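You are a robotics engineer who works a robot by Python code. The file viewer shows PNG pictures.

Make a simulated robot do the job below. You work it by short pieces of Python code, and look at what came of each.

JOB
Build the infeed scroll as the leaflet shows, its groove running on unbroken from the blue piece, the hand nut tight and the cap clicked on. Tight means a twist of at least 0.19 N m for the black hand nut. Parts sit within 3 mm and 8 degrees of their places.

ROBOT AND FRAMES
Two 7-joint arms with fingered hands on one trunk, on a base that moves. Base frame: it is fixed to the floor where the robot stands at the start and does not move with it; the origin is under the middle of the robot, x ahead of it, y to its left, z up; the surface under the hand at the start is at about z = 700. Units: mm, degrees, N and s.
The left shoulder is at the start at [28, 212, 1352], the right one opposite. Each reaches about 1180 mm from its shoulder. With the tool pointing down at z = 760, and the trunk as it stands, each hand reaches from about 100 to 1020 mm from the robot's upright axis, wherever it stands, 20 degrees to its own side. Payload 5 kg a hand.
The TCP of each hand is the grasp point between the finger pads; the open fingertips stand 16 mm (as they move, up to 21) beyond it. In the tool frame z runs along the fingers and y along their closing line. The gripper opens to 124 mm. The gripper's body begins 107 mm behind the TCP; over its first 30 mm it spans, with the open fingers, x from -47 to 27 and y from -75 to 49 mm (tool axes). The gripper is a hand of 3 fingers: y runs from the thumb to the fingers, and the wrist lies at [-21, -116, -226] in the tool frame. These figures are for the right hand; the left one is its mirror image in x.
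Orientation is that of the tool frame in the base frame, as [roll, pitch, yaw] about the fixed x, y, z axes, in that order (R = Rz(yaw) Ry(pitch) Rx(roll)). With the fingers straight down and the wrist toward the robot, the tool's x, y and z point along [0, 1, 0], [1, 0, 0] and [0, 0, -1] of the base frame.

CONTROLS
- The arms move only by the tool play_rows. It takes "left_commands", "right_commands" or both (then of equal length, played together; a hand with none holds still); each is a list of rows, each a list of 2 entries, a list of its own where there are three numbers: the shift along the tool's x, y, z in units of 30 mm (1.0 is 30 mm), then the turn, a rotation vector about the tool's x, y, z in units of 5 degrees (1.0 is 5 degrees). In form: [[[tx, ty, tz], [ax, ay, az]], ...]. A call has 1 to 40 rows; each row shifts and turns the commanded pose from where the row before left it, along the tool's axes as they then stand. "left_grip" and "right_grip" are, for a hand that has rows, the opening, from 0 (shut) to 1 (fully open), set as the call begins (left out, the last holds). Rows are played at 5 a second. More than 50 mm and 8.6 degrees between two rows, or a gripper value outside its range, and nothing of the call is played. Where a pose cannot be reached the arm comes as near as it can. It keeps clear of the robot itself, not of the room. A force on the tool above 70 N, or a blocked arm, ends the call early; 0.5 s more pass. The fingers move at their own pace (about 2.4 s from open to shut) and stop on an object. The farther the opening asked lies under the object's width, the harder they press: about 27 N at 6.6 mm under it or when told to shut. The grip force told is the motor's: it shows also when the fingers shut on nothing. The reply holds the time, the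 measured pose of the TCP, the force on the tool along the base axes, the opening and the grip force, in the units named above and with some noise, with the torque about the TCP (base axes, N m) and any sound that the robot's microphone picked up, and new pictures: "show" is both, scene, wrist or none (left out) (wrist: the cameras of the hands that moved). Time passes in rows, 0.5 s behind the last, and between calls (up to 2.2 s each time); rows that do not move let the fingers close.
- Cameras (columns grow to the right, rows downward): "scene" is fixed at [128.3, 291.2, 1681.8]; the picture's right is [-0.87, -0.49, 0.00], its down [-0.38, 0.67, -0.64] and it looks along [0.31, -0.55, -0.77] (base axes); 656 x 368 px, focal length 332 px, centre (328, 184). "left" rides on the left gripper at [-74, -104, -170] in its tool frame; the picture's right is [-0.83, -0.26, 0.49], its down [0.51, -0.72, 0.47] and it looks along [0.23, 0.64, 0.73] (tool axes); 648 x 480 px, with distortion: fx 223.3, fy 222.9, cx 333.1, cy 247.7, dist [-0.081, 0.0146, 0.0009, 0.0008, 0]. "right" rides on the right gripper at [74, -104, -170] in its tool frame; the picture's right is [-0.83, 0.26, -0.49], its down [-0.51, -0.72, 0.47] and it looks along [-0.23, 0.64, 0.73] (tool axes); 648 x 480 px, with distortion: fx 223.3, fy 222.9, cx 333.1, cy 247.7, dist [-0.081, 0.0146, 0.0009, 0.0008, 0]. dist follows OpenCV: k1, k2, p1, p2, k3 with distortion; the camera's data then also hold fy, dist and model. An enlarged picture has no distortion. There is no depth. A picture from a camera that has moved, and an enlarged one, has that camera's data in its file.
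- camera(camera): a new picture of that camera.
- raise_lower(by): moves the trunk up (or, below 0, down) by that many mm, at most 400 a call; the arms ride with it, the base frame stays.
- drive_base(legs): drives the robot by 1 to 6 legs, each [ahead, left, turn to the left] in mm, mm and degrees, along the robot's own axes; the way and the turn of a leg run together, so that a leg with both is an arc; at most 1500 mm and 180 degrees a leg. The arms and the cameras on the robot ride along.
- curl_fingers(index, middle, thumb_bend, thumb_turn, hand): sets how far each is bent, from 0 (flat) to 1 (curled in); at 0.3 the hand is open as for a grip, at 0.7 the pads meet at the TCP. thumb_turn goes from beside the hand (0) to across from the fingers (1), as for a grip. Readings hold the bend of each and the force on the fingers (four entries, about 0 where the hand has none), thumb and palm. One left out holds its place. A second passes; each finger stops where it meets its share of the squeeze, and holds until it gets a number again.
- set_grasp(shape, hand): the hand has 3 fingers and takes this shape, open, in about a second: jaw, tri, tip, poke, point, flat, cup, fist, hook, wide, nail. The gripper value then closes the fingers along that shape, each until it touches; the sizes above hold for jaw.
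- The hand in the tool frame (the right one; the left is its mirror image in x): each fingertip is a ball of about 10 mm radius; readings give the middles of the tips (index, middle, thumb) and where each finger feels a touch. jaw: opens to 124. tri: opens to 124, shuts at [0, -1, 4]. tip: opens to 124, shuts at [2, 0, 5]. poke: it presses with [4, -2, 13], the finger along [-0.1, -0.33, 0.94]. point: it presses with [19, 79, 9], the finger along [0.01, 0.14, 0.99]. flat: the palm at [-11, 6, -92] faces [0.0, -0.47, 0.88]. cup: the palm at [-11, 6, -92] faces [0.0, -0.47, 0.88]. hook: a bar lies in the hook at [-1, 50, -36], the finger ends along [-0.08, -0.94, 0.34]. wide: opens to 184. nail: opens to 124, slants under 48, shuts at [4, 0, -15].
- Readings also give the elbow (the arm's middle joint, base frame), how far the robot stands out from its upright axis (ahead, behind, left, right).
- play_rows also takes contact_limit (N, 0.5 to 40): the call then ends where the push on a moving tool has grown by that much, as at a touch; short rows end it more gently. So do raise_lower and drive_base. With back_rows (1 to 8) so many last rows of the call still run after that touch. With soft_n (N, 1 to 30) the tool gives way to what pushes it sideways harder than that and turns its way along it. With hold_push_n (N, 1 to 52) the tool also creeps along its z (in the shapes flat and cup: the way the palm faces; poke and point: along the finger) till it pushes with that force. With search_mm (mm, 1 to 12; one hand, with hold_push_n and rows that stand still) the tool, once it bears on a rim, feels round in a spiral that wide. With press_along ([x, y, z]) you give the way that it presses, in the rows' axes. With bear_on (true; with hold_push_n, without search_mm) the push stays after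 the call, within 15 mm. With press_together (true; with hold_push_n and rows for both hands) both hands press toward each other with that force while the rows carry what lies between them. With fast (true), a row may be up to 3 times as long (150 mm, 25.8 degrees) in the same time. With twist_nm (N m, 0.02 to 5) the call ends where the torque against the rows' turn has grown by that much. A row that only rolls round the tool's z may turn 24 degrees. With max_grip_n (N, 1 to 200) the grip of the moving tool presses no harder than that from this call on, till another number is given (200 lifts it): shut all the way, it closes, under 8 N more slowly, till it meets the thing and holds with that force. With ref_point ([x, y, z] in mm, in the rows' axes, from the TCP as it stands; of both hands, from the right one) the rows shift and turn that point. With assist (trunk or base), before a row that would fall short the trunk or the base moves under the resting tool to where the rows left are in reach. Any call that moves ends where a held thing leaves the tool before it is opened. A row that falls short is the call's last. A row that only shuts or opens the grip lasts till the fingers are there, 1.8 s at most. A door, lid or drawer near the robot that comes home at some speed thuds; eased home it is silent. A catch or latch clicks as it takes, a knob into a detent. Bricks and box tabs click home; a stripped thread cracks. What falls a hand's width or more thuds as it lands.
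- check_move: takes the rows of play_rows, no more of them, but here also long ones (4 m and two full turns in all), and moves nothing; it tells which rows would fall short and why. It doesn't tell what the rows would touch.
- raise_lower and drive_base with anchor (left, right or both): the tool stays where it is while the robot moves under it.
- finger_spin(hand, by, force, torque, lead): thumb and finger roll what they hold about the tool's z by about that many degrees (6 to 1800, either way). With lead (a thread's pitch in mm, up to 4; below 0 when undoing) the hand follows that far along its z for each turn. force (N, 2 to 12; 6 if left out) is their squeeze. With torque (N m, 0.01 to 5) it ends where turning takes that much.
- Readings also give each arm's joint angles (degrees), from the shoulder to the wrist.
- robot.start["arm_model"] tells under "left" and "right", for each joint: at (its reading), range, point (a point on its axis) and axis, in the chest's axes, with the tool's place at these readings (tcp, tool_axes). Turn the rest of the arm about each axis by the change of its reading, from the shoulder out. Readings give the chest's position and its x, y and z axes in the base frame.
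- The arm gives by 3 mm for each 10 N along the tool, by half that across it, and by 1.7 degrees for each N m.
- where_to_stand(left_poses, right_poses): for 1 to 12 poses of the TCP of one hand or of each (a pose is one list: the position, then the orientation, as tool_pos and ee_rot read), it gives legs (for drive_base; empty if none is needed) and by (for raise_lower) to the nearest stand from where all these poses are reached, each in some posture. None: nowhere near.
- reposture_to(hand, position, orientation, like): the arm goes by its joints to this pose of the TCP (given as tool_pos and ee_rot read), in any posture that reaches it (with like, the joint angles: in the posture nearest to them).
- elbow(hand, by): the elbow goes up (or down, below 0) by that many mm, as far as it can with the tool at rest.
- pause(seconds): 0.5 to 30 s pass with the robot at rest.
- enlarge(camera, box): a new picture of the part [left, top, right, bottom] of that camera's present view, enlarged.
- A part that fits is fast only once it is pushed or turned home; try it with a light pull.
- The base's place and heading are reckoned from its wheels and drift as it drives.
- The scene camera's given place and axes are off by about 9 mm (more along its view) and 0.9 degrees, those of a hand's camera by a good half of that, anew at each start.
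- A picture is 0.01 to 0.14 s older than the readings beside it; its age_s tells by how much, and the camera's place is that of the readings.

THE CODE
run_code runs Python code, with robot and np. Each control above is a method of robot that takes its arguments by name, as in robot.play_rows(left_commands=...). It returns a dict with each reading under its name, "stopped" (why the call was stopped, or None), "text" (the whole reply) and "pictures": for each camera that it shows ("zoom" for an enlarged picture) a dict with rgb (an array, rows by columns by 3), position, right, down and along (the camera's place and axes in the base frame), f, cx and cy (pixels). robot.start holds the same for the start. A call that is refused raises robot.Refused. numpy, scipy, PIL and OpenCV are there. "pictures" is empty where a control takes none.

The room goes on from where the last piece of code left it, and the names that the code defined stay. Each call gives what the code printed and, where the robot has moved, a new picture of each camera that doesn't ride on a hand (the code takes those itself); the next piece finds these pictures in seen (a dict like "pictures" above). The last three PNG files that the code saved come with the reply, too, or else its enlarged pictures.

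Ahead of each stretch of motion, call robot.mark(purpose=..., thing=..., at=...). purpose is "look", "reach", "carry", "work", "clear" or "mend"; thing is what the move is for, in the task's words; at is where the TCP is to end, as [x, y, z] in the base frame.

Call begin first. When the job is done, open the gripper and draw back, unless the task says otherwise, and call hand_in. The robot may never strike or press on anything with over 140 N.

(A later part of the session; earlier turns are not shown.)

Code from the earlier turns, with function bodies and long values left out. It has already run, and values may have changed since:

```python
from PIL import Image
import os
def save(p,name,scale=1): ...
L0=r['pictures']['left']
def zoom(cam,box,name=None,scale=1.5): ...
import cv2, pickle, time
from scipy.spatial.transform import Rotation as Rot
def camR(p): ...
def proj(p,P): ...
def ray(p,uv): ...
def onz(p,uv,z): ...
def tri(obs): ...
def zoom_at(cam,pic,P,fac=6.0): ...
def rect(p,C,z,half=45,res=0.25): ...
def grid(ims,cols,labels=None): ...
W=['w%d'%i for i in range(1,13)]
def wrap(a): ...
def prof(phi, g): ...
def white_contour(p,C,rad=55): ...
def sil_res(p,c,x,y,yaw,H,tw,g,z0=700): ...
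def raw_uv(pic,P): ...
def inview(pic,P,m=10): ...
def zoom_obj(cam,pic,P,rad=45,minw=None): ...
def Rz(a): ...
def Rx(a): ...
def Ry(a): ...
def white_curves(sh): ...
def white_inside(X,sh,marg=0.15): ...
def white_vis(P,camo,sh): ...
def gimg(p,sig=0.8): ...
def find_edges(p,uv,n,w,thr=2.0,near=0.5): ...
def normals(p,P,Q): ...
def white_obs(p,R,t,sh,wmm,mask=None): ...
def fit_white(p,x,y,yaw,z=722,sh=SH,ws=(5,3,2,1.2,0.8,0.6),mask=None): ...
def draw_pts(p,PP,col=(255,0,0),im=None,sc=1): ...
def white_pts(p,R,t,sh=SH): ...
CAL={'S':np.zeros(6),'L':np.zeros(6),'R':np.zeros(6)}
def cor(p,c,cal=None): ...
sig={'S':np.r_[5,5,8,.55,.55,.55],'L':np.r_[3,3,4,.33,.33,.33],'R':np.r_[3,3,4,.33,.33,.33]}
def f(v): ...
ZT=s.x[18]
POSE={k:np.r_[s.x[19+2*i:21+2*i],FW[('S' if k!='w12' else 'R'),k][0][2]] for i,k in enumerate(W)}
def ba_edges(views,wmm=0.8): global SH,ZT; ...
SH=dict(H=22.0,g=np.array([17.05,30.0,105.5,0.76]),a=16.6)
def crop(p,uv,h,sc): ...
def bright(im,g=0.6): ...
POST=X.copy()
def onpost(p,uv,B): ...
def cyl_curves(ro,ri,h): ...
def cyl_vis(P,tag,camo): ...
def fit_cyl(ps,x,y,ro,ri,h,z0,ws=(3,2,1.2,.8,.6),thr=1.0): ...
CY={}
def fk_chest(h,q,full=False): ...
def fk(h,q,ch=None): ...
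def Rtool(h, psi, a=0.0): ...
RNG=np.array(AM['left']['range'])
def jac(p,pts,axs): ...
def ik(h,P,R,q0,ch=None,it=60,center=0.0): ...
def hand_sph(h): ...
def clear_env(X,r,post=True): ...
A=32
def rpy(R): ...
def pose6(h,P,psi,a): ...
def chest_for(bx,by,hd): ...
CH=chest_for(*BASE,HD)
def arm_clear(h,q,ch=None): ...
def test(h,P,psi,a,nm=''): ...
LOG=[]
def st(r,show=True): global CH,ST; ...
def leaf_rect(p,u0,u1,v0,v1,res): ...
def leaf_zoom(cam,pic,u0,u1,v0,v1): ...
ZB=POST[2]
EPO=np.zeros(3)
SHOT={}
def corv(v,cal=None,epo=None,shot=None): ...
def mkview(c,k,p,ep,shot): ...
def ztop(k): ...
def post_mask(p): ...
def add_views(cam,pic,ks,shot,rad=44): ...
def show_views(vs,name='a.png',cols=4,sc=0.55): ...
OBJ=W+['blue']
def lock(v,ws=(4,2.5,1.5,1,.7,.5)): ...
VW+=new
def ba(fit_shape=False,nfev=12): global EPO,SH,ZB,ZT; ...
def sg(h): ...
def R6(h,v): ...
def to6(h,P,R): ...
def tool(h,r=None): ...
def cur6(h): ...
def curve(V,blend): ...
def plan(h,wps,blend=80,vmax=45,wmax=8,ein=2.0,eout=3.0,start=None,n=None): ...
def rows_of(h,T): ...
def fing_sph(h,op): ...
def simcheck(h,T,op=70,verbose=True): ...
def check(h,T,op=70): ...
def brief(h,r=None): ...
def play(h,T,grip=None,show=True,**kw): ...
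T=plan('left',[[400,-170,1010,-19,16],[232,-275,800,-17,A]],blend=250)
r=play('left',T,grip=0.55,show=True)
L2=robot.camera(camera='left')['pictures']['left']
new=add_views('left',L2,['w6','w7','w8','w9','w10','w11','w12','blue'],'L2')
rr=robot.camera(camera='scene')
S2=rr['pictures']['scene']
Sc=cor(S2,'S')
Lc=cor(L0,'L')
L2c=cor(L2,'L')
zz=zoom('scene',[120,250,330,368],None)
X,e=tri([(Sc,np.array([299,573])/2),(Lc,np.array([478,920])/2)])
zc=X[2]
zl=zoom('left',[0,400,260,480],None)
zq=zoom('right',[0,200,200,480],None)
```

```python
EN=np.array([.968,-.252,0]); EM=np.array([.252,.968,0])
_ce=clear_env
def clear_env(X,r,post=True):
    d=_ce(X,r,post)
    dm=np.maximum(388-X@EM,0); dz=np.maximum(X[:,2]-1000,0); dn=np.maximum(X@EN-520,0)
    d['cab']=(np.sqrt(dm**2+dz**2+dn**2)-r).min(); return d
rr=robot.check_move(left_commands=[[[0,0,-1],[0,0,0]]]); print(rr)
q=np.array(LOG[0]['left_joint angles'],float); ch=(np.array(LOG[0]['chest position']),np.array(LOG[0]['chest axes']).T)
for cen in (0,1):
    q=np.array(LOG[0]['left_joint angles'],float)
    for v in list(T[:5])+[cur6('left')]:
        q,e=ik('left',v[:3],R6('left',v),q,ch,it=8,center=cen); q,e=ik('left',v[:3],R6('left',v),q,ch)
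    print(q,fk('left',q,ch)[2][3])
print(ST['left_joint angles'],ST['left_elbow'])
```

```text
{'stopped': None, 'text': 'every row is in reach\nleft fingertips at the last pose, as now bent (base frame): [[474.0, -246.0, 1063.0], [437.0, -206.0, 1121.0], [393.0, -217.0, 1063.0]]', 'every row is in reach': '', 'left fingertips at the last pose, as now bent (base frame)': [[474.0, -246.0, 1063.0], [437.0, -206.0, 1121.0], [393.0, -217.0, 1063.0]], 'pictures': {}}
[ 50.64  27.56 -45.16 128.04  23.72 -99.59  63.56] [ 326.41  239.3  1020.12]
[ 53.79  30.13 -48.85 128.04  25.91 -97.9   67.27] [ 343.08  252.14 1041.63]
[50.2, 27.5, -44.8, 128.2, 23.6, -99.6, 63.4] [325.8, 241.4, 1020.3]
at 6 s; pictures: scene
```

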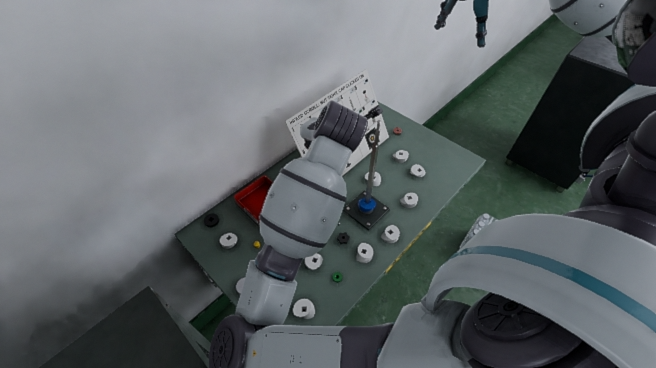

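```python
def arm_pts(h,q,ch=None):
    p,R,pts,axs=fk(h,q,ch); S=hand_sph(h); t=np.linspace(0,1,9)[:,None]
    X=np.vstack([S[4:,:3]@R.T+p,pts[3]+(pts[5]-pts[3])*t,pts[1]+(pts[3]-pts[1])*t,pts[3]+axs[3]*35,pts[3]-axs[3]*35])
    r=np.r_[S[4:,3],[75,65,62,68,78,78,70,55,60],np.full(9,70.),68,68]
    return X,r
def arm_clear(h,q,ch=None):
    X,r=arm_pts(h,q,ch); d=clear_env(X,r); c=(ch or CH)[0]
    d['body']=(np.hypot(X[:12,0]-c[0]+30,X[:12,1]-c[1])-170-r[:12]).min()
    return d
def simT(h,T,q,ch,op=70):
    worst={}; emax=0
    for i,v in enumerate(T):
        R=R6(h,v); q,e=ik(h,v[:3],R,q,ch,it=6); emax=max(emax,e)
        d=arm_clear(h,q,ch); d['lim']=min((q-RNG[:,0]).min(),(RNG[:,1]-q).min())*5
        for k,x in d.items():
            if k not in worst or x<worst[k]: worst[k]=int(x)
    return q,emax,worst
def lean(h,psi): return np.array([np.cos(np.radians(psi-90*sg(h))),np.sin(np.radians(psi-90*sg(h))),0])
SEQ=[('left','w8',-17,-7,32),('left','w6',-108,-97,32),('left','w3',12,-7,32),('right','w12',-62,83,32),('right','w9',-41,-7,32),('left','w4',15,-97,32),('left','w2',20,-7,32),('right','w10',-15,83,32),('right','w11',-66,-7,32),('left','w5',-52,-97,28),('left','w1',87,-7,30),('left','w7',18,-97,30),
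 ('left','disc',0,-14,20),('right','bearing',-15,10,20),('left','brass',-30,-30,20),('left','pulley',20,-14,15),('left','green',-10,-14,15),('left','nut',-20,-20,0),('left','cap',-10,-20,0)]
XY={**{k:POSE[k][:2] for k in W},**{k:CY[k][:2] for k in CY},'nut':np.array([355,-207.5])}
def simall(n,m,hd,seq=SEQ,verbose=False,qs=None):
    b=n*EN+m*EM; ch=chest_for(b[0],b[1],hd); q=qs or {h:np.array(ST[h+'_joint angles'],float) for h in('left','right')}; q=dict(q); tot={}
    for i,(h,k,p1,p2,a) in enumerate(seq):
        s=to6(h,*fk(h,q[h],ch)[:2]); P=np.r_[XY[k],718]; PO=np.r_[POST[:2],0]; zk=min(757+22*i+15,1040+(i-12)*12) if i>=12 else 757+22*i+15
        out=P[:2]-POST[:2]; d=np.linalg.norm(out)
        T1=plan(h,[[*(P+[0,0,90]),p1,a],[*P,p1,a]],start=s)
        T2=plan(h,[[*(P+[0,0,120]),p1,a],[*(PO+np.r_[out/d*min(d,120),1170]),p2,a],[*(PO+[0,0,1150]),p2,a],[*(PO+[0,0,zk]),p2,a],[*(PO+[0,0,zk+70]+lean(h,p2)*130),p2,a]],start=T1[-1],blend=[100,60,5,1])
        q[h],e1,w1=simT(h,T1,q[h],ch); qp=q[h]; q[h],e2,w2=simT(h,T2,q[h],ch)
        w={kk:min(w1[kk],w2[kk]) for kk in w1}; w['err']=-int(max(e1,e2)); w['post']=w2['post']
        if verbose: print(k,h[0],qp.round(0),fk(h,qp,ch)[2][3].round(0),{kk:x for kk,x in w.items() if x<60 and not(kk=='err' and x>-2)})
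        for kk,x in w.items():
            if kk not in tot or x<tot[kk][0]: tot[kk]=(x,k)
    return tot
t0=time.time()
for n,m,hd in [(-100,-200,-21),(-100,-260,-21),(-100,-320,-21),(-120,-260,-14),(-100,-260,-30),(-140,-320,-14)]:
    print(n,m,hd,simall(n,m,hd))
print(time.time()-t0)
```

```text
-100 -200 -21 {'post': (29, 'w12'), 'wall': (63, 'w12'), 'leaf': (52, 'w12'), 'table': (107, 'w8'), 'cab': (-39, 'w5'), 'body': (63, 'w7'), 'lim': (0, 'w8'), 'err': (-152, 'w8')}
-100 -260 -21 {'post': (29, 'w12'), 'wall': (36, 'disc'), 'leaf': (52, 'w12'), 'table': (107, 'w8'), 'cab': (10, 'w5'), 'body': (57, 'w9'), 'lim': (0, 'w8'), 'err': (-344, 'w7')}
-100 -320 -21 {'post': (-10, 'w1'), 'wall': (63, 'w12'), 'leaf': (52, 'w12'), 'table': (107, 'w8'), 'cab': (-4, 'w5'), 'body': (13, 'nut'), 'lim': (0, 'w8'), 'err': (-527, 'w1')}
-120 -260 -14 {'post': (29, 'w12'), 'wall': (63, 'w12'), 'leaf': (52, 'w12'), 'table': (107, 'w8'), 'cab': (-31, 'w5'), 'body': (71, 'w9'), 'lim': (0, 'w8'), 'err': (-119, 'w8')}
-100 -260 -30 {'post': (-17, 'green'), 'wall': (63, 'w12'), 'leaf': (52, 'w12'), 'table': (95, 'w5'), 'cab': (10, 'w5'), 'body': (-192, 'w2'), 'lim': (0, 'w8'), 'err': (-534, 'w1')}
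-140 -320 -14 {'post': (29, 'w12'), 'wall': (63, 'w12'), 'leaf': (52, 'w12'), 'table': (107, 'w8'), 'cab': (-9, 'w5'), 'body': (51, 'w9'), 'lim': (0, 'w8'), 'err': (-103, 'w8')}
30.14213752746582
at 6 s; pictures: none, as the robot has not moved
```

```python
print(simall(-120,-260,-18,verbose=True))
```

```text
w8 l [  6.  43. -43. 120.   4. -39.  74.] [-13. 269. 986.] {'cab': 11, 'lim': 0, 'err': -143}
w6 l [ 61.  30. -68.  56. 107. -83. -66.] [ 290.   66. 1072.] {'leaf': 54, 'cab': 11}
w3 l [ 19.  52. -41. 105.   3. -39. 102.] [  79.  294. 1041.] {'leaf': 54, 'cab': 16, 'lim': 9}
w12 r [ 14.  19. -34. 105. -19. -63.  99.] [-226. -580.  895.] {'post': 29, 'leaf': 52, 'lim': 39}
w9 r [ -5.  28. -26. 120.  -7. -47.  77.] [-384. -606.  936.] {'leaf': 52, 'lim': 0, 'err': -18}
w4 l [ 11.  62. -45. 113. -11. -40. 124.] [  56.  355. 1107.] {'cab': 27}
w2 l [ 10.  60. -32. 101.   4. -32. 109.] [  54.  347. 1094.] {'cab': 18, 'lim': 9}
w10 r [ 10.  54. -32. 106.  51. -26.  35.] [-322. -793. 1051.] {'lim': 56}
w11 r [ 10.  31. -23. 106.  -8. -55.  98.] [-284. -661.  934.] {'lim': 50}
w5 l [ 29.  77. -62.  92. 142. -33. -64.] [ 105.  388. 1222.] {'cab': -28, 'lim': 29}
w1 l [ 42.  33. -41.  73.  -3. -86. 143.] [ 200.  129. 1003.] {'cab': 45, 'lim': 3}
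w7 l [ 10.  52. -54. 123. -22. -62. 125.] [  26.  311. 1036.] {'cab': 10, 'lim': 0}
disc l [ 61.  40. -62.  46.  75. -26.  21.] [ 282.  149. 1104.] {'lim': 14}
bearing r [ 37.  47. -38.  78.  66. -36.  11.] [-168. -803. 1049.] {}
brass l [ 63.  39. -76.  70.  70. -27.  23.] [ 287.  137. 1103.] {'lim': 14}
pulley l [ 49.  72. -78.  97.  12. -38. 114.] [ 155.  357. 1209.] {'cab': 35, 'lim': 12}
green l [ 41.  72. -85. 121.  -9. -42. 110.] [ 133.  364. 1195.] {'lim': 0, 'err': -46}
nut l [ 52.  54. -87. 117.   5. -61.  84.] [ 212.  259. 1114.] {'cab': 55, 'lim': 7}
cap l [ 58.  59. -78.  90.  27. -41.  68.] [ 224.  278. 1159.] {'lim': 27}
{'post': (29, 'w12'), 'wall': (63, 'w12'), 'leaf': (52, 'w12'), 'table': (107, 'w8'), 'cab': (-28, 'w5'), 'body': (69, 'w9'), 'lim': (0, 'w8'), 'err': (-143, 'w8')}
at 6 s; pictures: none, as the robot has not moved
```

```python
def ik(h,P,R,q0,ch=None,it=60,center=0.0,marg=2.0):
    q=np.array(q0,float); lo=RNG[:,0]+marg; hi=RNG[:,1]-marg
    for _ in range(it):
        p,Rr,pts,axs=fk(h,q,ch); e=np.r_[P-p,300*Rot.from_matrix(R@Rr.T).as_rotvec()]
        J=jac(p,pts,axs); n=np.linalg.norm(e)
        if n<0.3: return q,n
        if n>100: e=e*100/n
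        free=np.ones(7,bool); dq=np.zeros(7)
        for _2 in range(3):
            Jf=J*free; rest=e-J@np.radians(dq*~free)
            dq=np.where(free,np.degrees(Jf.T@np.linalg.solve(Jf@Jf.T+np.eye(6)*100,rest)),dq)
            bad=free&((q+dq<lo)|(q+dq>hi))
            if not bad.any(): break
            dq[bad]=(np.clip(q+dq,lo,hi)-q)[bad]; free&=~bad
        q=np.clip(q+dq,lo,hi)
    p,Rr,pts,axs=fk(h,q,ch)
    return q,np.linalg.norm(np.r_[P-p,300*Rot.from_matrix(R@Rr.T).as_rotvec()])
def swivel(h,q,dz,ch=None):
    p0,R0_,pts,_=fk(h,q,ch); z0=pts[3,2]; q=np.array(q,float)
    for _ in range(200):
        p,Rr,pts,axs=fk(h,q,ch)
        if (pts[3,2]-z0-dz)*np.sign(dz)>=0: break
        nv=np.linalg.svd(jac(p,pts,axs))[2][-1]
        if (fk(h,q+nv*.1,ch)[2][3,2]-pts[3,2])*dz<0: nv=-nv
        q,e=ik(h,p0,R0_,q+nv*1.5,ch)
    return q
qL=np.array(ST['left_joint angles'],float); qR=np.array(ST['right_joint angles'],float)
for dz,(n,m,hd) in [(250,(-120,-260,-18)),(250,(-100,-59,-21))]:
    q=swivel('left',qL,dz); print(q,fk('left',q)[2][3])
    print(simall(n,m,hd,verbose=True,qs={'left':q,'right':qR}))
```

```text
[ 90.96  41.92 -90.5  128.2   39.32 -78.81  96.26] [ 441.44  296.18 1270.77]
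w8 l [ 51.  54. -99. 120. -19. -43. 125.] [ 200.  260. 1102.] {'cab': 49, 'lim': 10, 'err': -94}
w6 l [  92.   22. -143.   56.   -6.   63.   89.] [ 378.  -16. 1235.] {'leaf': 54, 'lim': 10}
w3 l [  66.   60. -105.  105.  -11.  -41.  148.] [ 233.  283. 1184.] {'leaf': 54, 'lim': 10}
w12 r [ 14.  19. -34. 105. -19. -63.  99.] [-226. -580.  895.] {'post': 29, 'leaf': 52, 'lim': 39}
w9 r [ -5.  28. -26. 120.  -7. -47.  77.] [-384. -606.  936.] {'leaf': 52, 'lim': 10, 'err': -23}
w4 l [  64.   68. -111.  113.  -22.  -47.  157.] [ 195.  328. 1207.] {}
w2 l [  92.   62. -141.  101.  157.   40.   -1.] [ 260.  291. 1278.] {'lim': 10, 'err': -130}
w10 r [ 10.  54. -32. 106.  51. -26.  36.] [-320. -796. 1054.] {'lim': 57}
w11 r [ 10.  32. -23. 106.  -8. -55.  99.] [-284. -664.  936.] {'lim': 50}
w5 l [  66.   78. -106.   92.  162.  -29.  -78.] [ 151.  375. 1261.] {'cab': -19, 'lim': 10, 'err': -2}
w1 l [ 68.  42. -91.  73.  26. -81. 167.] [ 298.  155. 1135.] {'lim': 10, 'err': -7}
w7 l [  52.   57. -105.  123.  -21.  -71.  152.] [ 197.  278. 1120.] {'cab': 54, 'lim': 10, 'err': -8}
disc l [  82.   41. -117.   46.  126.   -9.   11.] [ 336.  132. 1198.] {'lim': 10}
bearing r [ 37.  47. -39.  78.  66. -36.  11.] [-167. -804. 1051.] {}
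brass l [  92.   33. -132.   70.   34.   -1.   96.] [ 370.   71. 1249.] {'lim': 10}
pulley l [  95.   67. -137.   97.    3.  -36.  143.] [ 241.  313. 1293.] {'cab': 57, 'lim': 10}
green l [  88.   65. -141.  121.  -19.  -47.  137.] [ 243.  305. 1265.] {'lim': 10, 'err': -37}
nut l [  91.   44. -135.  117.    4.  -59.  117.] [ 338.  163. 1247.] {'lim': 10, 'err': -2}
cap l [  94.   53. -132.   90.   19.  -32.  103.] [ 312.  224. 1279.] {'lim': 27}
{'post': (29, 'w12'), 'wall': (63, 'w12'), 'leaf': (52, 'w12'), 'table': (107, 'w8'), 'cab': (-19, 'w5'), 'body': (69, 'w9'), 'lim': (10, 'w8'), 'err': (-130, 'w2')}
[ 90.96  41.92 -90.5  128.2   39.32 -78.81  96.26] [ 441.44  296.18 1270.77]
w8 l [  55.   31. -104.  114.  -14.  -63.  128.] [ 328.  257. 1025.] {'cab': -30, 'body': 58, 'lim': 10, 'err': -30}
w6 l [  93.   10. -145.   59.    3.   53.   95.] [ 446.   45. 1238.] {'leaf': 54, 'cab': 2, 'lim': 10}
w3 l [  64.   45. -103.  108.   -7.  -62.  147.] [ 362.  346. 1115.] {'leaf': 54, 'cab': 21, 'lim': 24}
w12 r [  7.  25. -14. 106.  -1. -50.  79.] [-245. -418.  914.] {'post': 29, 'leaf': 52, 'lim': 10}
w9 r [ -8.  52. -20. 115.   9. -30.  82.] [-367. -556. 1054.] {'leaf': 52, 'lim': 10}
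w4 l [  64.   49. -112.  118.  -14.  -71.  156.] [ 350.  380. 1127.] {'cab': 12, 'lim': 10}
w2 l [ 42.  59. -81. 110. 162.  55. -33.] [ 262.  471. 1115.] {'cab': -52, 'lim': 10, 'err': -594}
w10 r [-64. 105.  23.  92.  78.  12.  35.] [-188. -721. 1350.] {'lim': 10, 'err': -408}
w11 r [-64. 126.  19. 105.   5. -36. 170.] [ -21. -701. 1383.] {'lim': 10, 'err': -87}
w5 l [  72.   71. -117.  110.  -23.    3.  113.] [ 294.  509. 1239.] {'cab': -58, 'lim': 10, 'err': -4}
w1 l [ 61.  31. -79.  77.  19. -98. 170.] [ 368.  242. 1067.] {'cab': 5, 'lim': 10, 'err': -23}
w7 l [  52.   34. -105.  119.  -15.  -92.  151.] [ 314.  282. 1020.] {'cab': -44, 'body': 26, 'lim': 10}
disc l [  80.   40. -108.   66.   36.  -22.  100.] [ 422.  293. 1191.] {'cab': 25, 'lim': 21}
bearing r [-64. 145.  -4.  78.  91.  28.  60.] [ 105. -640. 1402.] {'lim': 10, 'err': -91}
brass l [  85.   26. -117.   73.   34.  -19.   93.] [ 446.  172. 1197.] {'lim': 21}
pulley l [  87.   58. -129.  110.    7.  -59.  146.] [ 376.  422. 1250.] {'cab': 5, 'lim': 26}
green l [  81.   42. -135.  124.   -7.  -71.  142.] [ 415.  313. 1189.] {'lim': 10, 'err': -28}
nut l [  86.   24. -129.  113.   15.  -74.  122.] [ 447.  160. 1197.] {'lim': 26}
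cap l [  88.   44. -123.   98.   20.  -52.  108.] [ 429.  317. 1238.] {'lim': 54}
{'post': (29, 'w12'), 'wall': (63, 'w12'), 'leaf': (52, 'w12'), 'table': (94, 'w2'), 'cab': (-58, 'w5'), 'body': (26, 'w7'), 'lim': (10, 'w8'), 'err': (-594, 'w2')}
at 6 s; pictures: none, as the robot has not moved
```

```python
def unit(v): v=np.asarray(v,float); return v/np.linalg.norm(v)
def simT(h,T,q,ch,op=70):
    worst={}; emax=0
    for i,v in enumerate(T):
        R=R6(h,v); q,e=ik(h,v[:3],R,q,ch,it=8); emax=max(emax,e)
        d=arm_clear(h,q,ch); mm=np.minimum(q-RNG[:,0],RNG[:,1]-q); d['lim']=mm.min()*5
        for k,x in d.items():
            if k not in worst or x<worst[k]:
                worst[k]=int(x)
                if k=='lim': worst['j']=int(mm.argmin())+1
    return q,emax,worst
def simall(n,m,hd,seq,verbose=False,dz=0,qs=None):
    b=n*EN+m*EM; ch=chest_for(b[0],b[1],hd); q=dict(qs or {'left':swivel('left',qL,dz) if dz else qL,'right':qR}); tot={}
    for i,(h,k,p1,p2,a) in enumerate(seq):
        s=to6(h,*fk(h,q[h],ch)[:2]); P=np.r_[XY[k],718]; PO=np.r_[POST[:2],0]; zk=1030+(i-12)*12 if i>=12 else 757+22*i+15
        out=unit(np.r_[P[:2]-POST[:2],0])
        T1=plan(h,[[*(P+[0,0,90]),p1,a],[*P,p1,a]],start=s)
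        T2=plan(h,[[*(P+[0,0,80]),p1,a],[*(PO+90*unit(0.5*out+lean(h,p2))+[0,0,1150]),p2,a],[*(PO+[0,0,1140]),p2,a],[*(PO+[0,0,zk]),p2,a],[*(PO+[0,0,zk+50]+lean(h,p2)*110),p2,a]],start=T1[-1],blend=[60,60,5,1])
        q[h],e1,w1=simT(h,T1,q[h],ch); qp=q[h]; q[h],e2,w2=simT(h,T2,q[h],ch)
        w={kk:min(w1[kk],w2[kk]) for kk in w1 if kk!='j'}; w['err']=-int(max(e1,e2)); w['post']=w2['post']
        if verbose: print(k,h[0],qp.round(0),fk(h,qp,ch)[2][3].round(0),{kk:x for kk,x in w.items() if x<50 and not(kk=='err' and x>-2)},'j',w1['j'] if w1['lim']<w2['lim'] else w2['j'])
        for kk,x in w.items():
            if kk not in tot or x<tot[kk][0]: tot[kk]=(x,k)
    return {k:v for k,v in tot.items() if v[0]<60}
SEQ2=[('left','w8',-17,-7,32),('left','w6',-108,-97,32),('left','w3',12,-7,32),('right','w12',-62,83,32),('right','w9',-41,-7,32),('right','w11',-66,83,32),('left','w2',20,-7,32),('right','w10',-15,83,32),('left','w7',18,-7,30),('left','w4',15,-97,30),('left','w1',87,-7,28),('right','w5',-52,83,26),
 ('left','disc',20,-14,20),('right','bearing',-15,20,20),('left','brass',-20,-30,20),('left','pulley',20,-30,15),('left','green',-20,-30,15),('left','nut',-30,-30,0),('left','cap',-10,-30,0)]
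for dz in (0,100,180):
  for n,m,hd in [(-170,-200,-18),(-170,-260,-14),(-170,-260,-21),(-200,-300,-14),(-200,-230,-25)]:
    print(dz,n,m,hd,simall(n,m,hd,SEQ2,dz=dz))
```

```text
0 -170 -200 -18 {'post': (7, 'w5'), 'leaf': (50, 'w12'), 'cab': (-21, 'w7'), 'body': (-81, 'w5'), 'lim': (10, 'w8'), 'err': (0, 'w8')}
0 -170 -260 -14 {'post': (5, 'w5'), 'leaf': (50, 'w12'), 'cab': (13, 'w7'), 'body': (-61, 'w5'), 'lim': (15, 'w8'), 'err': (0, 'w8')}
0 -170 -260 -21 {'post': (7, 'w5'), 'leaf': (50, 'w12'), 'cab': (17, 'w7'), 'body': (-70, 'w5'), 'lim': (10, 'w8'), 'err': (-13, 'w8')}
0 -200 -300 -14 {'post': (8, 'w1'), 'wall': (9, 'w3'), 'leaf': (-16, 'pulley'), 'table': (-186, 'w7'), 'cab': (-16, 'w2'), 'body': (-15, 'w5'), 'lim': (10, 'w6'), 'err': (-826, 'disc')}
0 -200 -230 -25 {'post': (11, 'w5'), 'leaf': (55, 'w12'), 'cab': (3, 'w7'), 'body': (-56, 'w5'), 'lim': (10, 'w8'), 'err': (-19, 'w12')}
100 -170 -200 -18 {'post': (7, 'w5'), 'leaf': (50, 'w12'), 'cab': (-29, 'w7'), 'body': (-198, 'w7'), 'lim': (10, 'w8'), 'err': (-419, 'w4')}
100 -170 -260 -14 {'post': (5, 'w5'), 'leaf': (50, 'w12'), 'cab': (22, 'w7'), 'body': (-61, 'w5'), 'lim': (15, 'w8'), 'err': (-1, 'w3')}
100 -170 -260 -21 {'post': (7, 'w5'), 'leaf': (50, 'w12'), 'cab': (20, 'w7'), 'body': (-70, 'w5'), 'lim': (10, 'w8'), 'err': (-248, 'w7')}
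100 -200 -300 -14 {'post': (12, 'w5'), 'leaf': (50, 'w12'), 'cab': (54, 'w7'), 'body': (-15, 'w5'), 'lim': (10, 'w5'), 'err': (-42, 'disc')}
100 -200 -230 -25 {'post': (11, 'w5'), 'leaf': (55, 'w12'), 'cab': (13, 'w7'), 'body': (-56, 'w5'), 'lim': (10, 'w8'), 'err': (-19, 'w12')}
180 -170 -200 -18 {'post': (7, 'w5'), 'leaf': (50, 'w12'), 'table': (38, 'w1'), 'cab': (5, 'w8'), 'body': (-81, 'w5'), 'lim': (10, 'w8'), 'err': (-253, 'w1')}
180 -170 -260 -14 {'post': (5, 'w5'), 'leaf': (50, 'w12'), 'cab': (36, 'w8'), 'body': (-61, 'w5'), 'lim': (10, 'w6'), 'err': (0, 'w8')}
180 -170 -260 -21 {'post': (7, 'w5'), 'leaf': (50, 'w12'), 'cab': (41, 'w8'), 'body': (-70, 'w5'), 'lim': (10, 'w8'), 'err': (-13, 'w8')}
180 -200 -300 -14 {'post': (12, 'w5'), 'leaf': (50, 'w12'), 'body': (-15, 'w5'), 'lim': (10, 'w6'), 'err': (-43, 'disc')}
180 -200 -230 -25 {'post': (11, 'w5'), 'leaf': (55, 'w12'), 'cab': (33, 'w8'), 'body': (-56, 'w5'), 'lim': (10, 'w8'), 'err': (-19, 'w12')}
at 6 s; pictures: none, as the robot has not moved
```

```python
print(os.cpu_count())
SEQ3=[('left','w8',-17,-7,32),('left','w6',-108,-97,32),('left','w3',12,-7,32),('right','w12',-62,83,32),('right','w9',-41,-7,32),('left','w4',15,-97,32),('left','w2',20,-7,32),('right','w10',-15,83,32),('right','w11',-66,-7,32),('left','w5',-45,-90,26),('left','w1',87,-7,28),('left','w7',18,-97,28),
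 ('left','disc',30,-14,20),('right','bearing',-15,20,20),('left','brass',-20,-30,20),('left','pulley',20,-30,15),('left','green',-20,-30,15),('left','nut',-30,-30,0),('left','cap',-10,-30,0)]
for dz in (0,150): print(simall(-175,-290,-14,SEQ3,True,dz=dz))
```

```text
2
w8 l [ 13.  42. -43. 114.  17. -37.  63.] [-64. 245. 979.] {'cab': 46, 'lim': 19} j 4
w6 l [ 68.  17. -70.  31. 107. -91. -79.] [ 243.  -33. 1094.] {'cab': 44} j 6
w3 l [ 31.  49. -48.  96.  13. -35.  94.] [  41.  262. 1039.] {'cab': 47} j 4
w12 r [ 19.  18. -34. 100. -19. -64. 102.] [-220. -599.  898.] {'post': 29} j 6
w9 r [  2.  29. -29. 116.  -9. -50.  84.] [-370. -649.  928.] {'lim': 46} j 4
w4 l [ 21.  58. -47. 106.   1. -35. 110.] [  -8.  326. 1084.] {'cab': 36} j 4
w2 l [ 33.  60. -53.  92.  11. -28. 108.] [  41.  320. 1109.] {'cab': 46} j 4
w10 r [ 14.  52. -33. 103.  47. -27.  41.] [-320. -814. 1042.] {} j 6
w11 r [ 16.  33. -27. 102.  -9. -58. 104.] [-276. -702.  943.] {} j 4
w5 l [ 46.  72. -74.  86. 139. -32. -57.] [  47.  366. 1205.] {'cab': -13} j 4
w1 l [ 62.  31. -68.  56.  15. -77. 148.] [ 209.   92. 1078.] {} j 4
w7 l [ 39.  56. -80. 119. -13. -62. 132.] [  58.  293. 1086.] {'cab': 46, 'lim': 46} j 4
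disc l [  79.   26. -109.   29.   67.  -22.   85.] [ 270.   40. 1158.] {} j 4
bearing r [ 41.  47. -41.  73.  66. -35.  14.] [-166. -817. 1057.] {} j 4
brass l [  94.   23. -140.   59.   73.    2.   73.] [ 304.   12. 1251.] {'lim': 33} j 3
pulley l [  88.   61. -125.   86.   14.  -29.  128.] [ 170.  294. 1264.] {} j 3
green l [  81.   66. -123.  111.   -8.  -27.  114.] [ 132.  325. 1250.] {} j 3
nut l [  91.   45. -131.  108.    7.  -42.  101.] [ 250.  186. 1253.] {'lim': 49} j 3
cap l [  94.   45. -131.   77.   30.  -24.   93.] [ 254.  185. 1270.] {'lim': 47} j 3
{'post': (29, 'w12'), 'leaf': (50, 'w12'), 'cab': (-13, 'w5'), 'lim': (19, 'w8'), 'err': (0, 'w8')}
w8 l [ 38.  52. -76. 114.  -0. -34.  98.] [  61.  270. 1062.] {'lim': 19} j 4
w6 l [  85.   12. -144.   31.   -3.   79.   87.] [ 284.  -73. 1177.] {'lim': 10} j 3
w3 l [ 65.  56. -97.  96.  -3. -33. 136.] [ 154.  267. 1162.] {'lim': 24} j 3
w12 r [ 19.  18. -34. 100. -19. -64. 102.] [-220. -599.  898.] {'post': 29} j 6
w9 r [  2.  29. -29. 116.  -9. -50.  84.] [-370. -649.  928.] {'lim': 46} j 4
w4 l [  61.   64. -100.  106.  -14.  -38.  146.] [ 107.  321. 1187.] {'lim': 10} j 3
w2 l [  94.   55. -141.   92.  158.   32.    1.] [ 204.  260. 1277.] {'lim': 10, 'err': -113} j 3
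w10 r [ 14.  52. -33. 103.  47. -27.  41.] [-320. -814. 1042.] {} j 6
w11 r [ 16.  33. -27. 102.  -9. -58. 104.] [-276. -702.  943.] {} j 4
w5 l [  73.   72. -110.   86.  162.  -27.  -73.] [  92.  354. 1250.] {'cab': -5, 'lim': 10} j 5
w1 l [ 74.  33. -95.  56.  32. -73. 159.] [ 248.   92. 1141.] {'lim': 17} j 3
w7 l [  62.   55. -108.  119.  -13.  -65.  147.] [ 140.  268. 1143.] {'lim': 13} j 3
disc l [  83.   24. -129.   29.   80.  -17.   89.] [ 280.   26. 1177.] {'lim': 10} j 3
bearing r [ 41.  47. -41.  73.  66. -35.  14.] [-166. -817. 1057.] {} j 4
brass l [  93.   24. -138.   59.   36.    1.  107.] [ 303.   18. 1246.] {'lim': 10} j 3
pulley l [  90.   60. -129.   86.   13.  -29.  131.] [ 178.  289. 1272.] {'lim': 10} j 3
green l [  83.   66. -126.  111.  -10.  -27.  116.] [ 139.  321. 1255.] {'lim': 11} j 3
nut l [  93.   44. -134.  108.    6.  -42.  104.] [ 257.  177. 1262.] {'lim': 11} j 3
cap l [  95.   44. -134.   77.   29.  -23.   96.] [ 259.  178. 1277.] {'lim': 24} j 3
{'post': (29, 'w12'), 'leaf': (50, 'w12'), 'cab': (-5, 'w5'), 'lim': (10, 'w6'), 'err': (-113, 'w2')}
at 6 s; pictures: none, as the robot has not moved
```

```python
for z in (0,300): print('bottles',onz(cor(zq,'R'),np.array([[800,880],[745,955],[960,830]])/2,z)@np.c_[EN,EM])
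print('robot foot',onz(cor(zq,'R'),np.array([[175,890],[100,885]])/2,100)@np.c_[EN,EM])
print('bottles',tri([(cor(zq,'R'),np.array([958,862])/2),(Sc,np.array([972,434])/2)]))
b0=np.array(ST['robot x, y, heading']); b1=np.r_[(-175*EN-285*EM)[:2],-14]
q=qL.copy(); P,R=tool('left')
for s in np.linspace(0,1,7):
    b=b0+(b1-b0)*s; ch=chest_for(*b); q,e=ik('left',P,R,q,ch); print(q.round(0),fk('left',q,ch)[2][3].round(0),{k:int(x) for k,x in arm_clear('left',q,ch).items() if x<100})
d=Rz(-(b0[2]+b1[2])/2)@np.r_[b1[:2]-b0[:2],0]; print(d,b1)
save(robot.camera(camera='right')['pictures']['right'],'a.png',2)
```

```text
bottles [[   45.99  -815.49]
 [  -25.21  -779.93]
 [  115.42 -1022.17]]
bottles [[ 107.98 -755.89]
 [  52.26 -728.06]
 [ 162.32 -917.64]]
robot foot [[  16.64 -221.27]
 [  16.07 -166.77]]
bottles (array([-131.45, -962.49,  188.07]), [0.044327909046445096, 0.04432790904646669])
[  50.   28.  -45.  129.   24. -100.   63.] [ 327.  238. 1018.] {'cab': 1}
[ 49.  31. -42. 129.  27. -97.  61.] [ 298.  240. 1025.] {'cab': 9}
[ 49.  34. -40. 128.  30. -94.  58.] [ 268.  240. 1034.] {'cab': 18}
[ 48.  37. -38. 127.  33. -91.  55.] [ 236.  238. 1042.] {'cab': 32}
[ 48.  39. -36. 125.  36. -88.  52.] [ 204.  232. 1052.] {'cab': 48}
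[ 48.  41. -34. 123.  39. -85.  49.] [ 171.  223. 1061.] {'cab': 67}
[ 48.  43. -33. 120.  42. -82.  45.] [ 139.  211. 1070.] {'cab': 89}
[ -63.33 -229.37    0.  ] [-241.22 -231.78  -14.  ]
at 6 s; pictures: a.png
```

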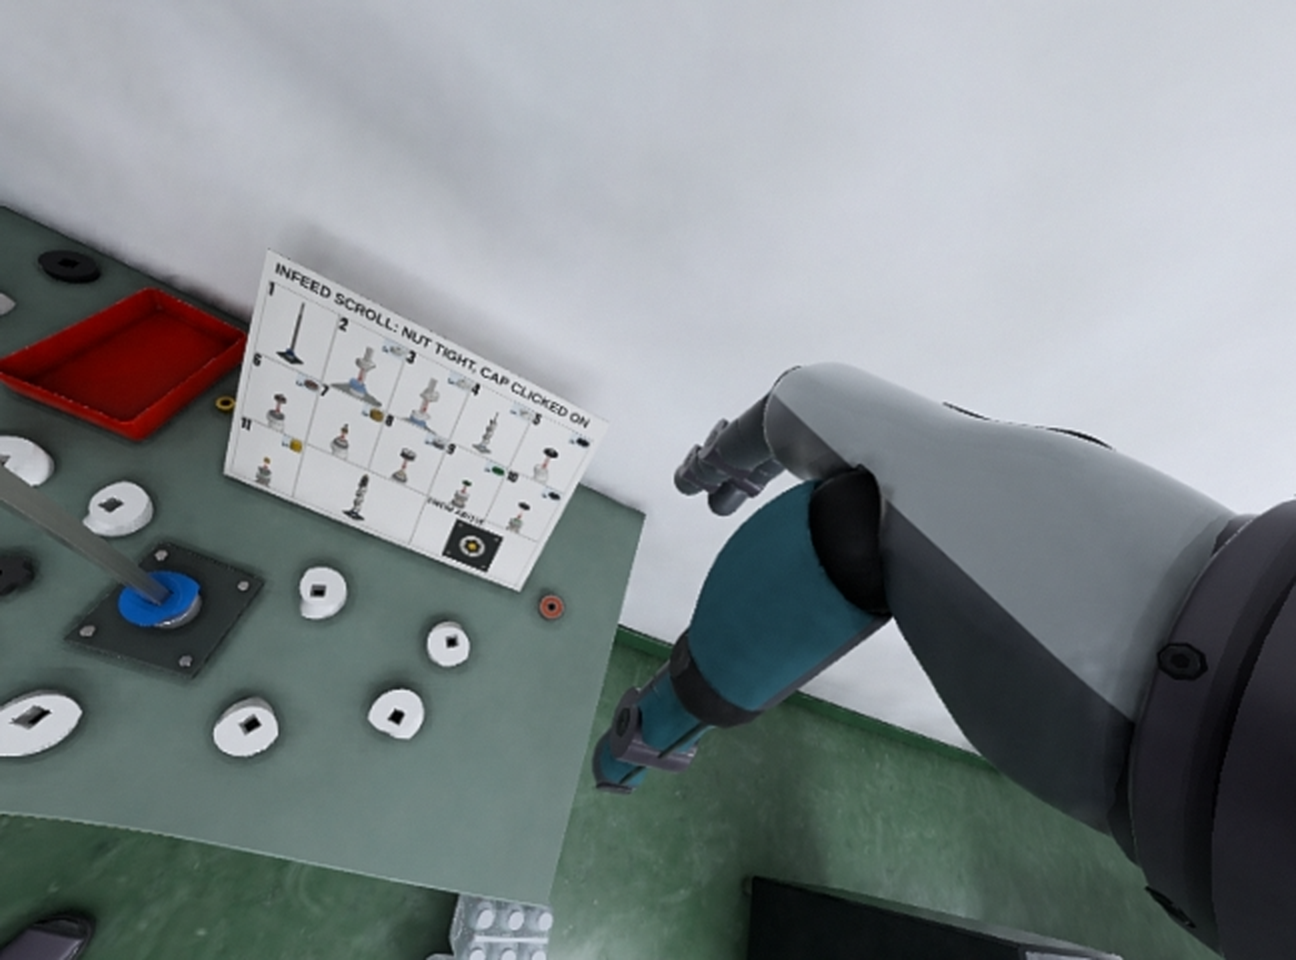

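```python
new=[v for v in new if v['k']!='w12']
for v in new: lock(v)
VW+=new
pl_tip=zoom_obj('left',L2c,[337,-351,1095],24); pl_sq=zoom_obj('left',L2c,[337,-351,1028],24)
save(pl_tip,'a.png',1.5); save(pl_sq,'b.png',1.5)
robot.mark(purpose='mend',thing='room for the left elbow beside the cabinet',at=[432,-238,1038])
r=st(robot.drive_base(legs=[[-63,-229,7.2]],anchor='left')); brief('left'); brief('right'); print(r['robot x, y, heading'])
```

```text
left t 11.8 stop None pose [ 432.4 -238.8 1037.7  -19.2   11.5   -0.5] F [1.0, -0.9, -0.4] Tq [-0.01, -0.02, 0.01] open 66.0 grip 0.0
   tips [[0.6, 43.1, 5.2], [13.1, -3.8, -57.4], [0.4, -44.6, 3.7]] ff [0.0, 0.1, 0.1, 0.0, 0.1, 0.0] q [47.9, 42.1, -32.6, 119.7, 41.7, -82.7, 45.0] elb [137.6, 204.8, 1068.0] chest [-232.7, -235.1, 1356.5]
   >> stops so far: 1
right t 11.8 stop None pose [ 206.3 -863.9 1205.3  -14.1   -0.1   -0.1] F [0.7, -0.5, 0.2] Tq [-0.06, 0.02, 0.0] open 123.8 grip 0.1
   tips [[9.8, 70.5, 3.6], [-16.7, 71.5, 4.5], [0.3, -71.7, 2.0]] ff [0.0, 0.0, 0.0, 0.0, 0.0, 0.1] q [29.6, 74.1, 5.1, 116.2, 69.3, -82.5, 24.0] elb [-306.1, -909.4, 1238.9] chest [-232.7, -235.1, 1356.5]
   >> stops so far: 1
[-236.9, -232.0, -14.0]
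at 12 s; pictures: scene, a.png, b.png
```

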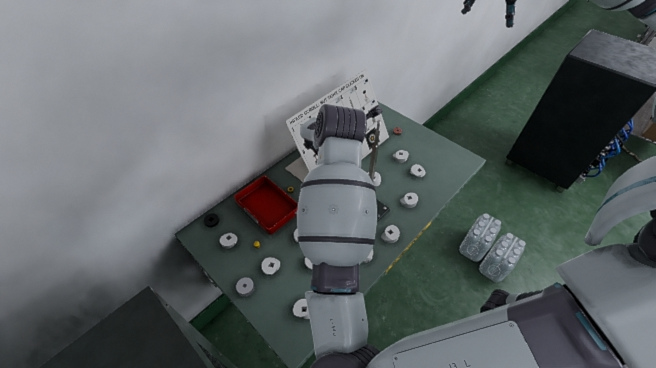

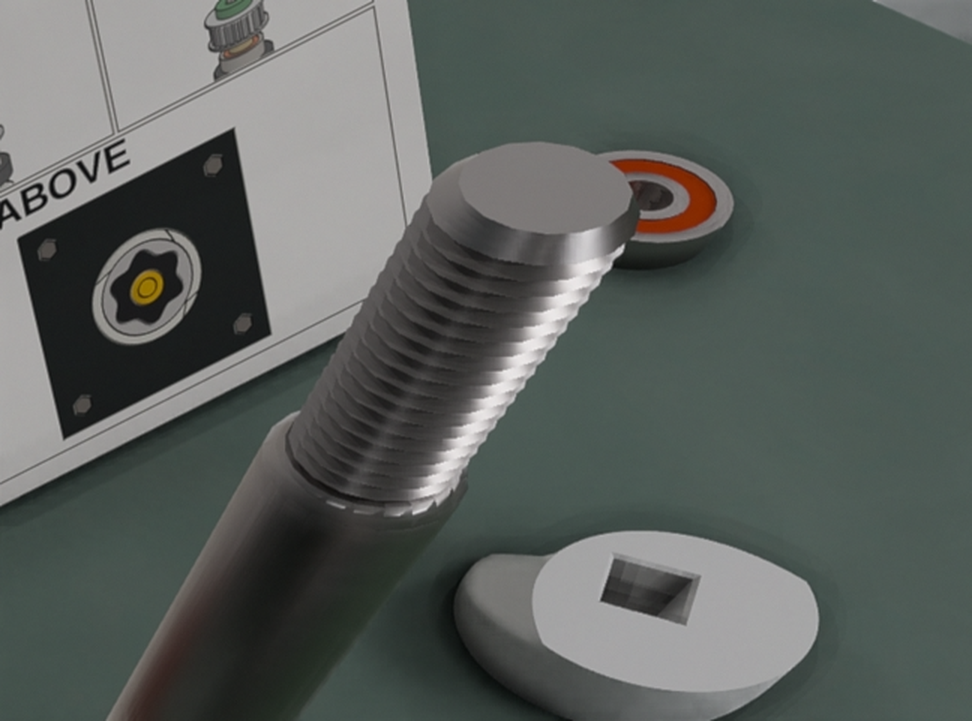

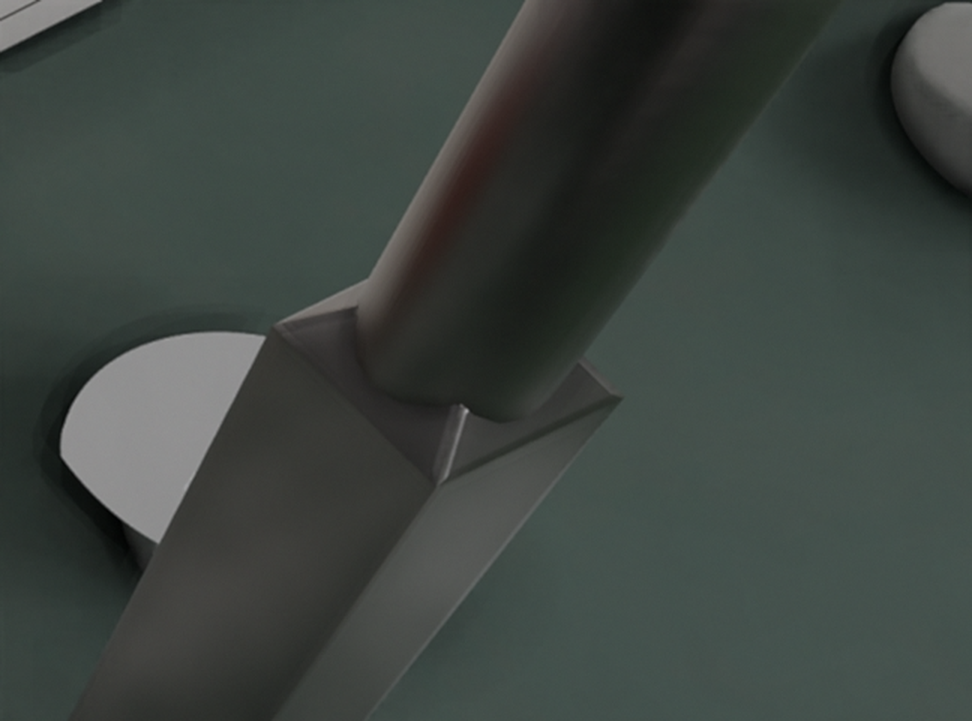

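```python
EPS={0:EPO.copy(),1:np.zeros(3)}
def corv(v,cal=None,epo=None,shot=None):
    q=cor(v['p'],v['c'],cal)
    if v['ep'] in EPS and v['c']!='S':
        e=EPS[v['ep']] if epo is None else epo; R=Rz(e[2]); q['position']=R@q['position']+[e[0],e[1],0]
        for k in('right','down','along'): q[k]=R@q[k]
    s=SHOT.get(v['shot']) if shot is None else shot
    if s is not None: q=cor(q,None,s)
    return q
EP=2
def add_views(cam,pic,ks,shot,rad=44):
    c=cam[0].upper(); out=[]; pc=cor(pic,c)
    for k in ks:
        P=np.r_[POSE[k][:2],ztop(k)-8]
        if inview(pc,P): out.append(mkview(c,k,zoom_obj(cam,pc,P,rad),EP,shot))
    return out
SHOT_SIG=[.3,.3,.3,.05,.05,.05]
def ba(fit_shape=False,nfev=12,verbose=True):
    global ZT,ZB,SH
    shots=sorted({v['shot'] for v in VW if v['c']!='S'}); eps=sorted(EPS)
    no=len(OBJ); ie=25; i0=ie+3*len(eps); i1=i0+3*no
    def unpack(x):
        return {c:x[6*i:6*i+6] for i,c in enumerate('SLR')},x[18],x[19],x[ie:i0].reshape(-1,3),dict(H=22.,g=x[20:24],a=x[24]),x[i0:i1].reshape(-1,3),x[i1:].reshape(-1,6)
    def vres(v,x,P):
        cal,zt,zb,epo,sh,ps,ss=unpack(x); idx,e,n,ppm=v['obs']; u=ps[OBJ.index(v['k'])]
        p=corv(v,cal[v['c']],epo[eps.index(v['ep'])] if v['ep'] in eps else None,ss[shots.index(v['shot'])] if v['c']!='S' else None)
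        return ((proj(p,P[idx]@Rz(u[2]).T+[u[0],u[1],zb if v['k']=='blue' else zt+22])-e)*n).sum(1)/ppm
    x=np.r_[CAL['S'],CAL['L'],CAL['R'],ZT,ZB,SH['g'],SH['a'],np.array([EPS[e] for e in eps]).ravel(),np.array([POSE[k] for k in OBJ]).ravel(),np.array([SHOT.get(s,np.zeros(6)) for s in shots]).ravel()]
    mu=np.zeros(len(x)); sg_=np.full(len(x),1e4); sg_[:18]=np.r_[sig['S'],sig['L'],sig['R']]; mu[18]=700; sg_[18]=10; sg_[ie:i0]=np.tile([6,6,.6],len(eps))
    mu[20:25]=x[20:25]; sg_[20:25]=[1,1,3,.1,1] if fit_shape else 1e-4; mu[19]=x[19]; mu[i0:i1]=x[i0:i1]; sg_[i1:]=np.tile(SHOT_SIG,len(shots))
    for it in range(nfev):
        Hs=np.diag(1/sg_**2); g=(x-mu)/sg_**2; P=white_curves(unpack(x)[4])[0]; meds=[]
        for v in VW:
            ci='SLR'.index(v['c']); k=OBJ.index(v['k'])
            cols=list(range(6*ci,6*ci+6))+[19 if v['k']=='blue' else 18]+list(range(i0+3*k,i0+3*k+3))
            if v['c']!='S':
                j=shots.index(v['shot']); cols+=list(range(i1+6*j,i1+6*j+6))
                if v['ep'] in eps: j=ie+3*eps.index(v['ep']); cols+=[j,j+1,j+2]
            if fit_shape: cols+=[20,21,22,23,24]
            r=vres(v,x,P); J=np.zeros((len(r),len(cols)))
            for a,c in enumerate(cols):
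                y=x.copy(); y[c]+=1e-3; J[:,a]=(vres(v,y,white_curves(unpack(y)[4])[0] if 20<=c<25 else P)-r)/1e-3
            sc=max(0.15,1.5*np.median(np.abs(r))); w=1/(1+(r/sc)**2)/(0.5 if v['c']!='S' else 0.7)**2
            Hs[np.ix_(cols,cols)]+=J.T@(J*w[:,None]); g[cols]+=J.T@(w*r); meds.append(np.median(np.abs(r)))
        dx=-np.linalg.solve(Hs,g); x+=dx
        if np.abs(dx).max()<0.02: break
    cal,ZT,ZB,ee,SH,ps,ss=unpack(x.copy()); CAL.update(cal)
    for i,e in enumerate(eps): EPS[e]=ee[i].copy()
    for i,k in enumerate(OBJ): POSE[k]=ps[i].copy()
    for i,s in enumerate(shots): SHOT[s]=ss[i].copy()
    sd=np.sqrt(np.diag(np.linalg.inv(Hs))); POST[:]=np.r_[POSE['blue'][:2],ZB]
    if verbose: print('CAL',CAL,'\nsd',sd[:18],'\nZT %.2f+-%.2f ZB %.2f'%(ZT,sd[18],ZB),'EPS',EPS,'blue',POSE['blue'],sd[i1-3:i1],'med',np.round([np.median(meds),max(meds)],2),'it',it)
    return meds
L3=robot.camera(camera='left')['pictures']['left']; R3=robot.camera(camera='right')['pictures']['right']
new=add_views('left',L3,['w2','w3','w4','w6','w7','w8','w9','w10','w11','blue'],'L3')+add_views('right',R3,['w9','w10','w11','w12','blue'],'R3')
for v in new: lock(v,(6,4,2.5,1.5,1,.7,.5)); print(v['c'],v['k'],v['loc']-POSE[v['k']],v['q'])
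```

```text
L w2 [-0.31 -3.04  0.12] (0.04, 206)
L w3 [-0.47 -2.91 -0.05] (0.03, 145)
L w4 [-0.34 -2.66  0.3 ] (0.03, 175)
L w6 [-0.71 -2.74 -0.03] (0.04, 212)
L w7 [-0.52 -2.36 -0.29] (0.03, 180)
L w8 [-0.69 -2.41 -0.28] (0.03, 208)
L w9 [-1.25 -2.46 -0.31] (0.04, 227)
L w10 [-1.44 -2.73  0.  ] (0.06, 201)
L w11 [-1.39 -3.09 -0.18] (0.04, 219)
L blue [-0.81 -2.42 -0.19] (0.03, 137)
R w9 [-2.33 -5.01 -0.29] (0.04, 196)
R w10 [-2.81 -5.22  0.  ] (0.05, 193)
R w11 [-2.69 -5.54 -0.08] (0.04, 179)
R w12 [-2.28 -5.65 -0.2 ] (0.04, 222)
R blue [-1.9  -5.45 -0.52] (0.05, 179)
at 12 s; pictures: 118_zoom.png, 119_zoom.png, 120_zoom.png
```

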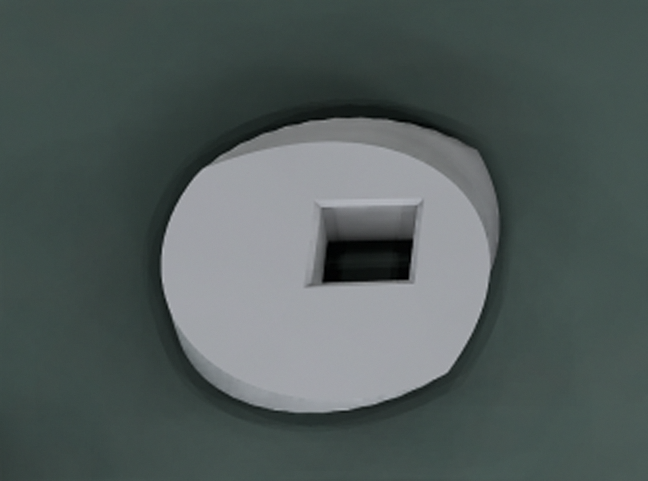

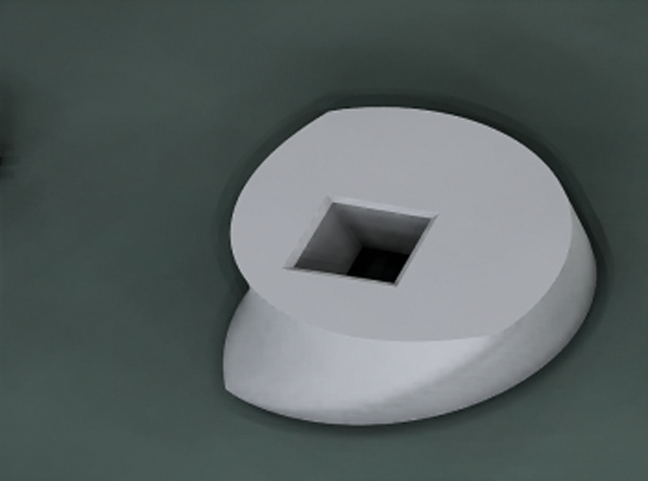

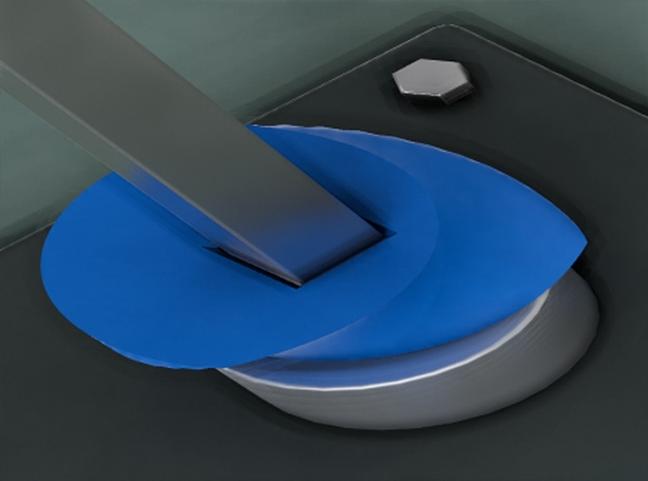

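```python
VW+=new; m=ba(); print(SHOT)
def simcheck(h,T,op=70,verbose=True,q=None):
    q=np.array(ST[h+'_joint angles'] if q is None else q,float); worst={}; emax=0
    for i,v in enumerate(T):
        R=R6(h,v); q,e=ik(h,v[:3],R,q,it=10); emax=max(emax,e)
        d=arm_clear(h,q); S=fing_sph(h,op); d.update({'f_'+k:x for k,x in clear_env(S[:,:3]@R.T+v[:3],S[:,3]).items()})
        mm=np.minimum(q-RNG[:,0],RNG[:,1]-q); d['lim%d'%(mm.argmin()+1)]=mm.min()*5; d['sing']=abs(q[5])*5
        for k,x in d.items():
            if k not in worst or x<worst[k][0]: worst[k]=(int(x),i)
    if verbose: print('rows',len(T)-1,'ikerr %.0f'%emax,'q',q.round(0),'elb',fk(h,q)[2][3].round(0),{k:x for k,x in worst.items() if x[0]<70})
    return q,emax,worst
def check(h,T,op=70):
    o=simcheck(h,T,op); r=robot.check_move(**{h+'_commands':rows_of(h,T)[:40]}); print(r['text'].split('\n'+h+' fingertips')[0]); return o
print(POSE['w8'])
T=plan('left',[[300,-215,900,-18,25],[228,-283,790,-17,A]],blend=250)
check('left',T,70);
```

```text
CAL {'S': array([-3.11,  6.39,  0.31, -0.38,  0.16,  0.62]), 'L': array([ 3.04, -1.47,  4.64,  0.02, -0.28, -0.35]), 'R': array([ 1.96, -5.05,  2.65, -0.46, -0.43, -0.21])} 
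sd [2.34 1.73 1.83 0.03 0.09 0.11 1.39 1.71 1.97 0.06 0.08 0.11 1.35 1.72 2.2  0.08 0.07 0.1 ] 
ZT 698.76+-1.70 ZB 752.74 EPS {0: array([-1.63, -2.98, -0.08]), 1: array([-1.12, -1.26, -0.14])} blue [ 339.45 -355.08  119.97] [2.03 1.35 0.21] med [0.05 0.18] it 3
{'L0': array([-0.2 , -0.08, -0.41, -0.05,  0.01,  0.  ]), 'L1': array([ 0.1 ,  0.02,  0.57,  0.09, -0.03, -0.05]), 'R0': array([ 0.1 , -0.12,  0.06, -0.03,  0.03,  0.01]), 'R1': array([ 0.66,  0.14, -0.39, -0.02,  0.03, -0.04]), 'L2': array([-0.51,  0.07, -0.33, -0.01,  0.  , -0.01]), 'L3': array([ 0.64, -0.04,  0.2 , -0.03,  0.01,  0.05]), 'R3': array([-0.74, -0.07,  0.34,  0.04, -0.07,  0.02])}
[ 228.03 -301.01 -159.87]
rows 10 ikerr 0 q [  9.  40. -32. 123.  24. -47.  54.] elb [-94. 247. 969.] {'cab': (45, 5), 'f_post': (60, 10)}
every row is in reach
at 12 s; pictures: scene
```

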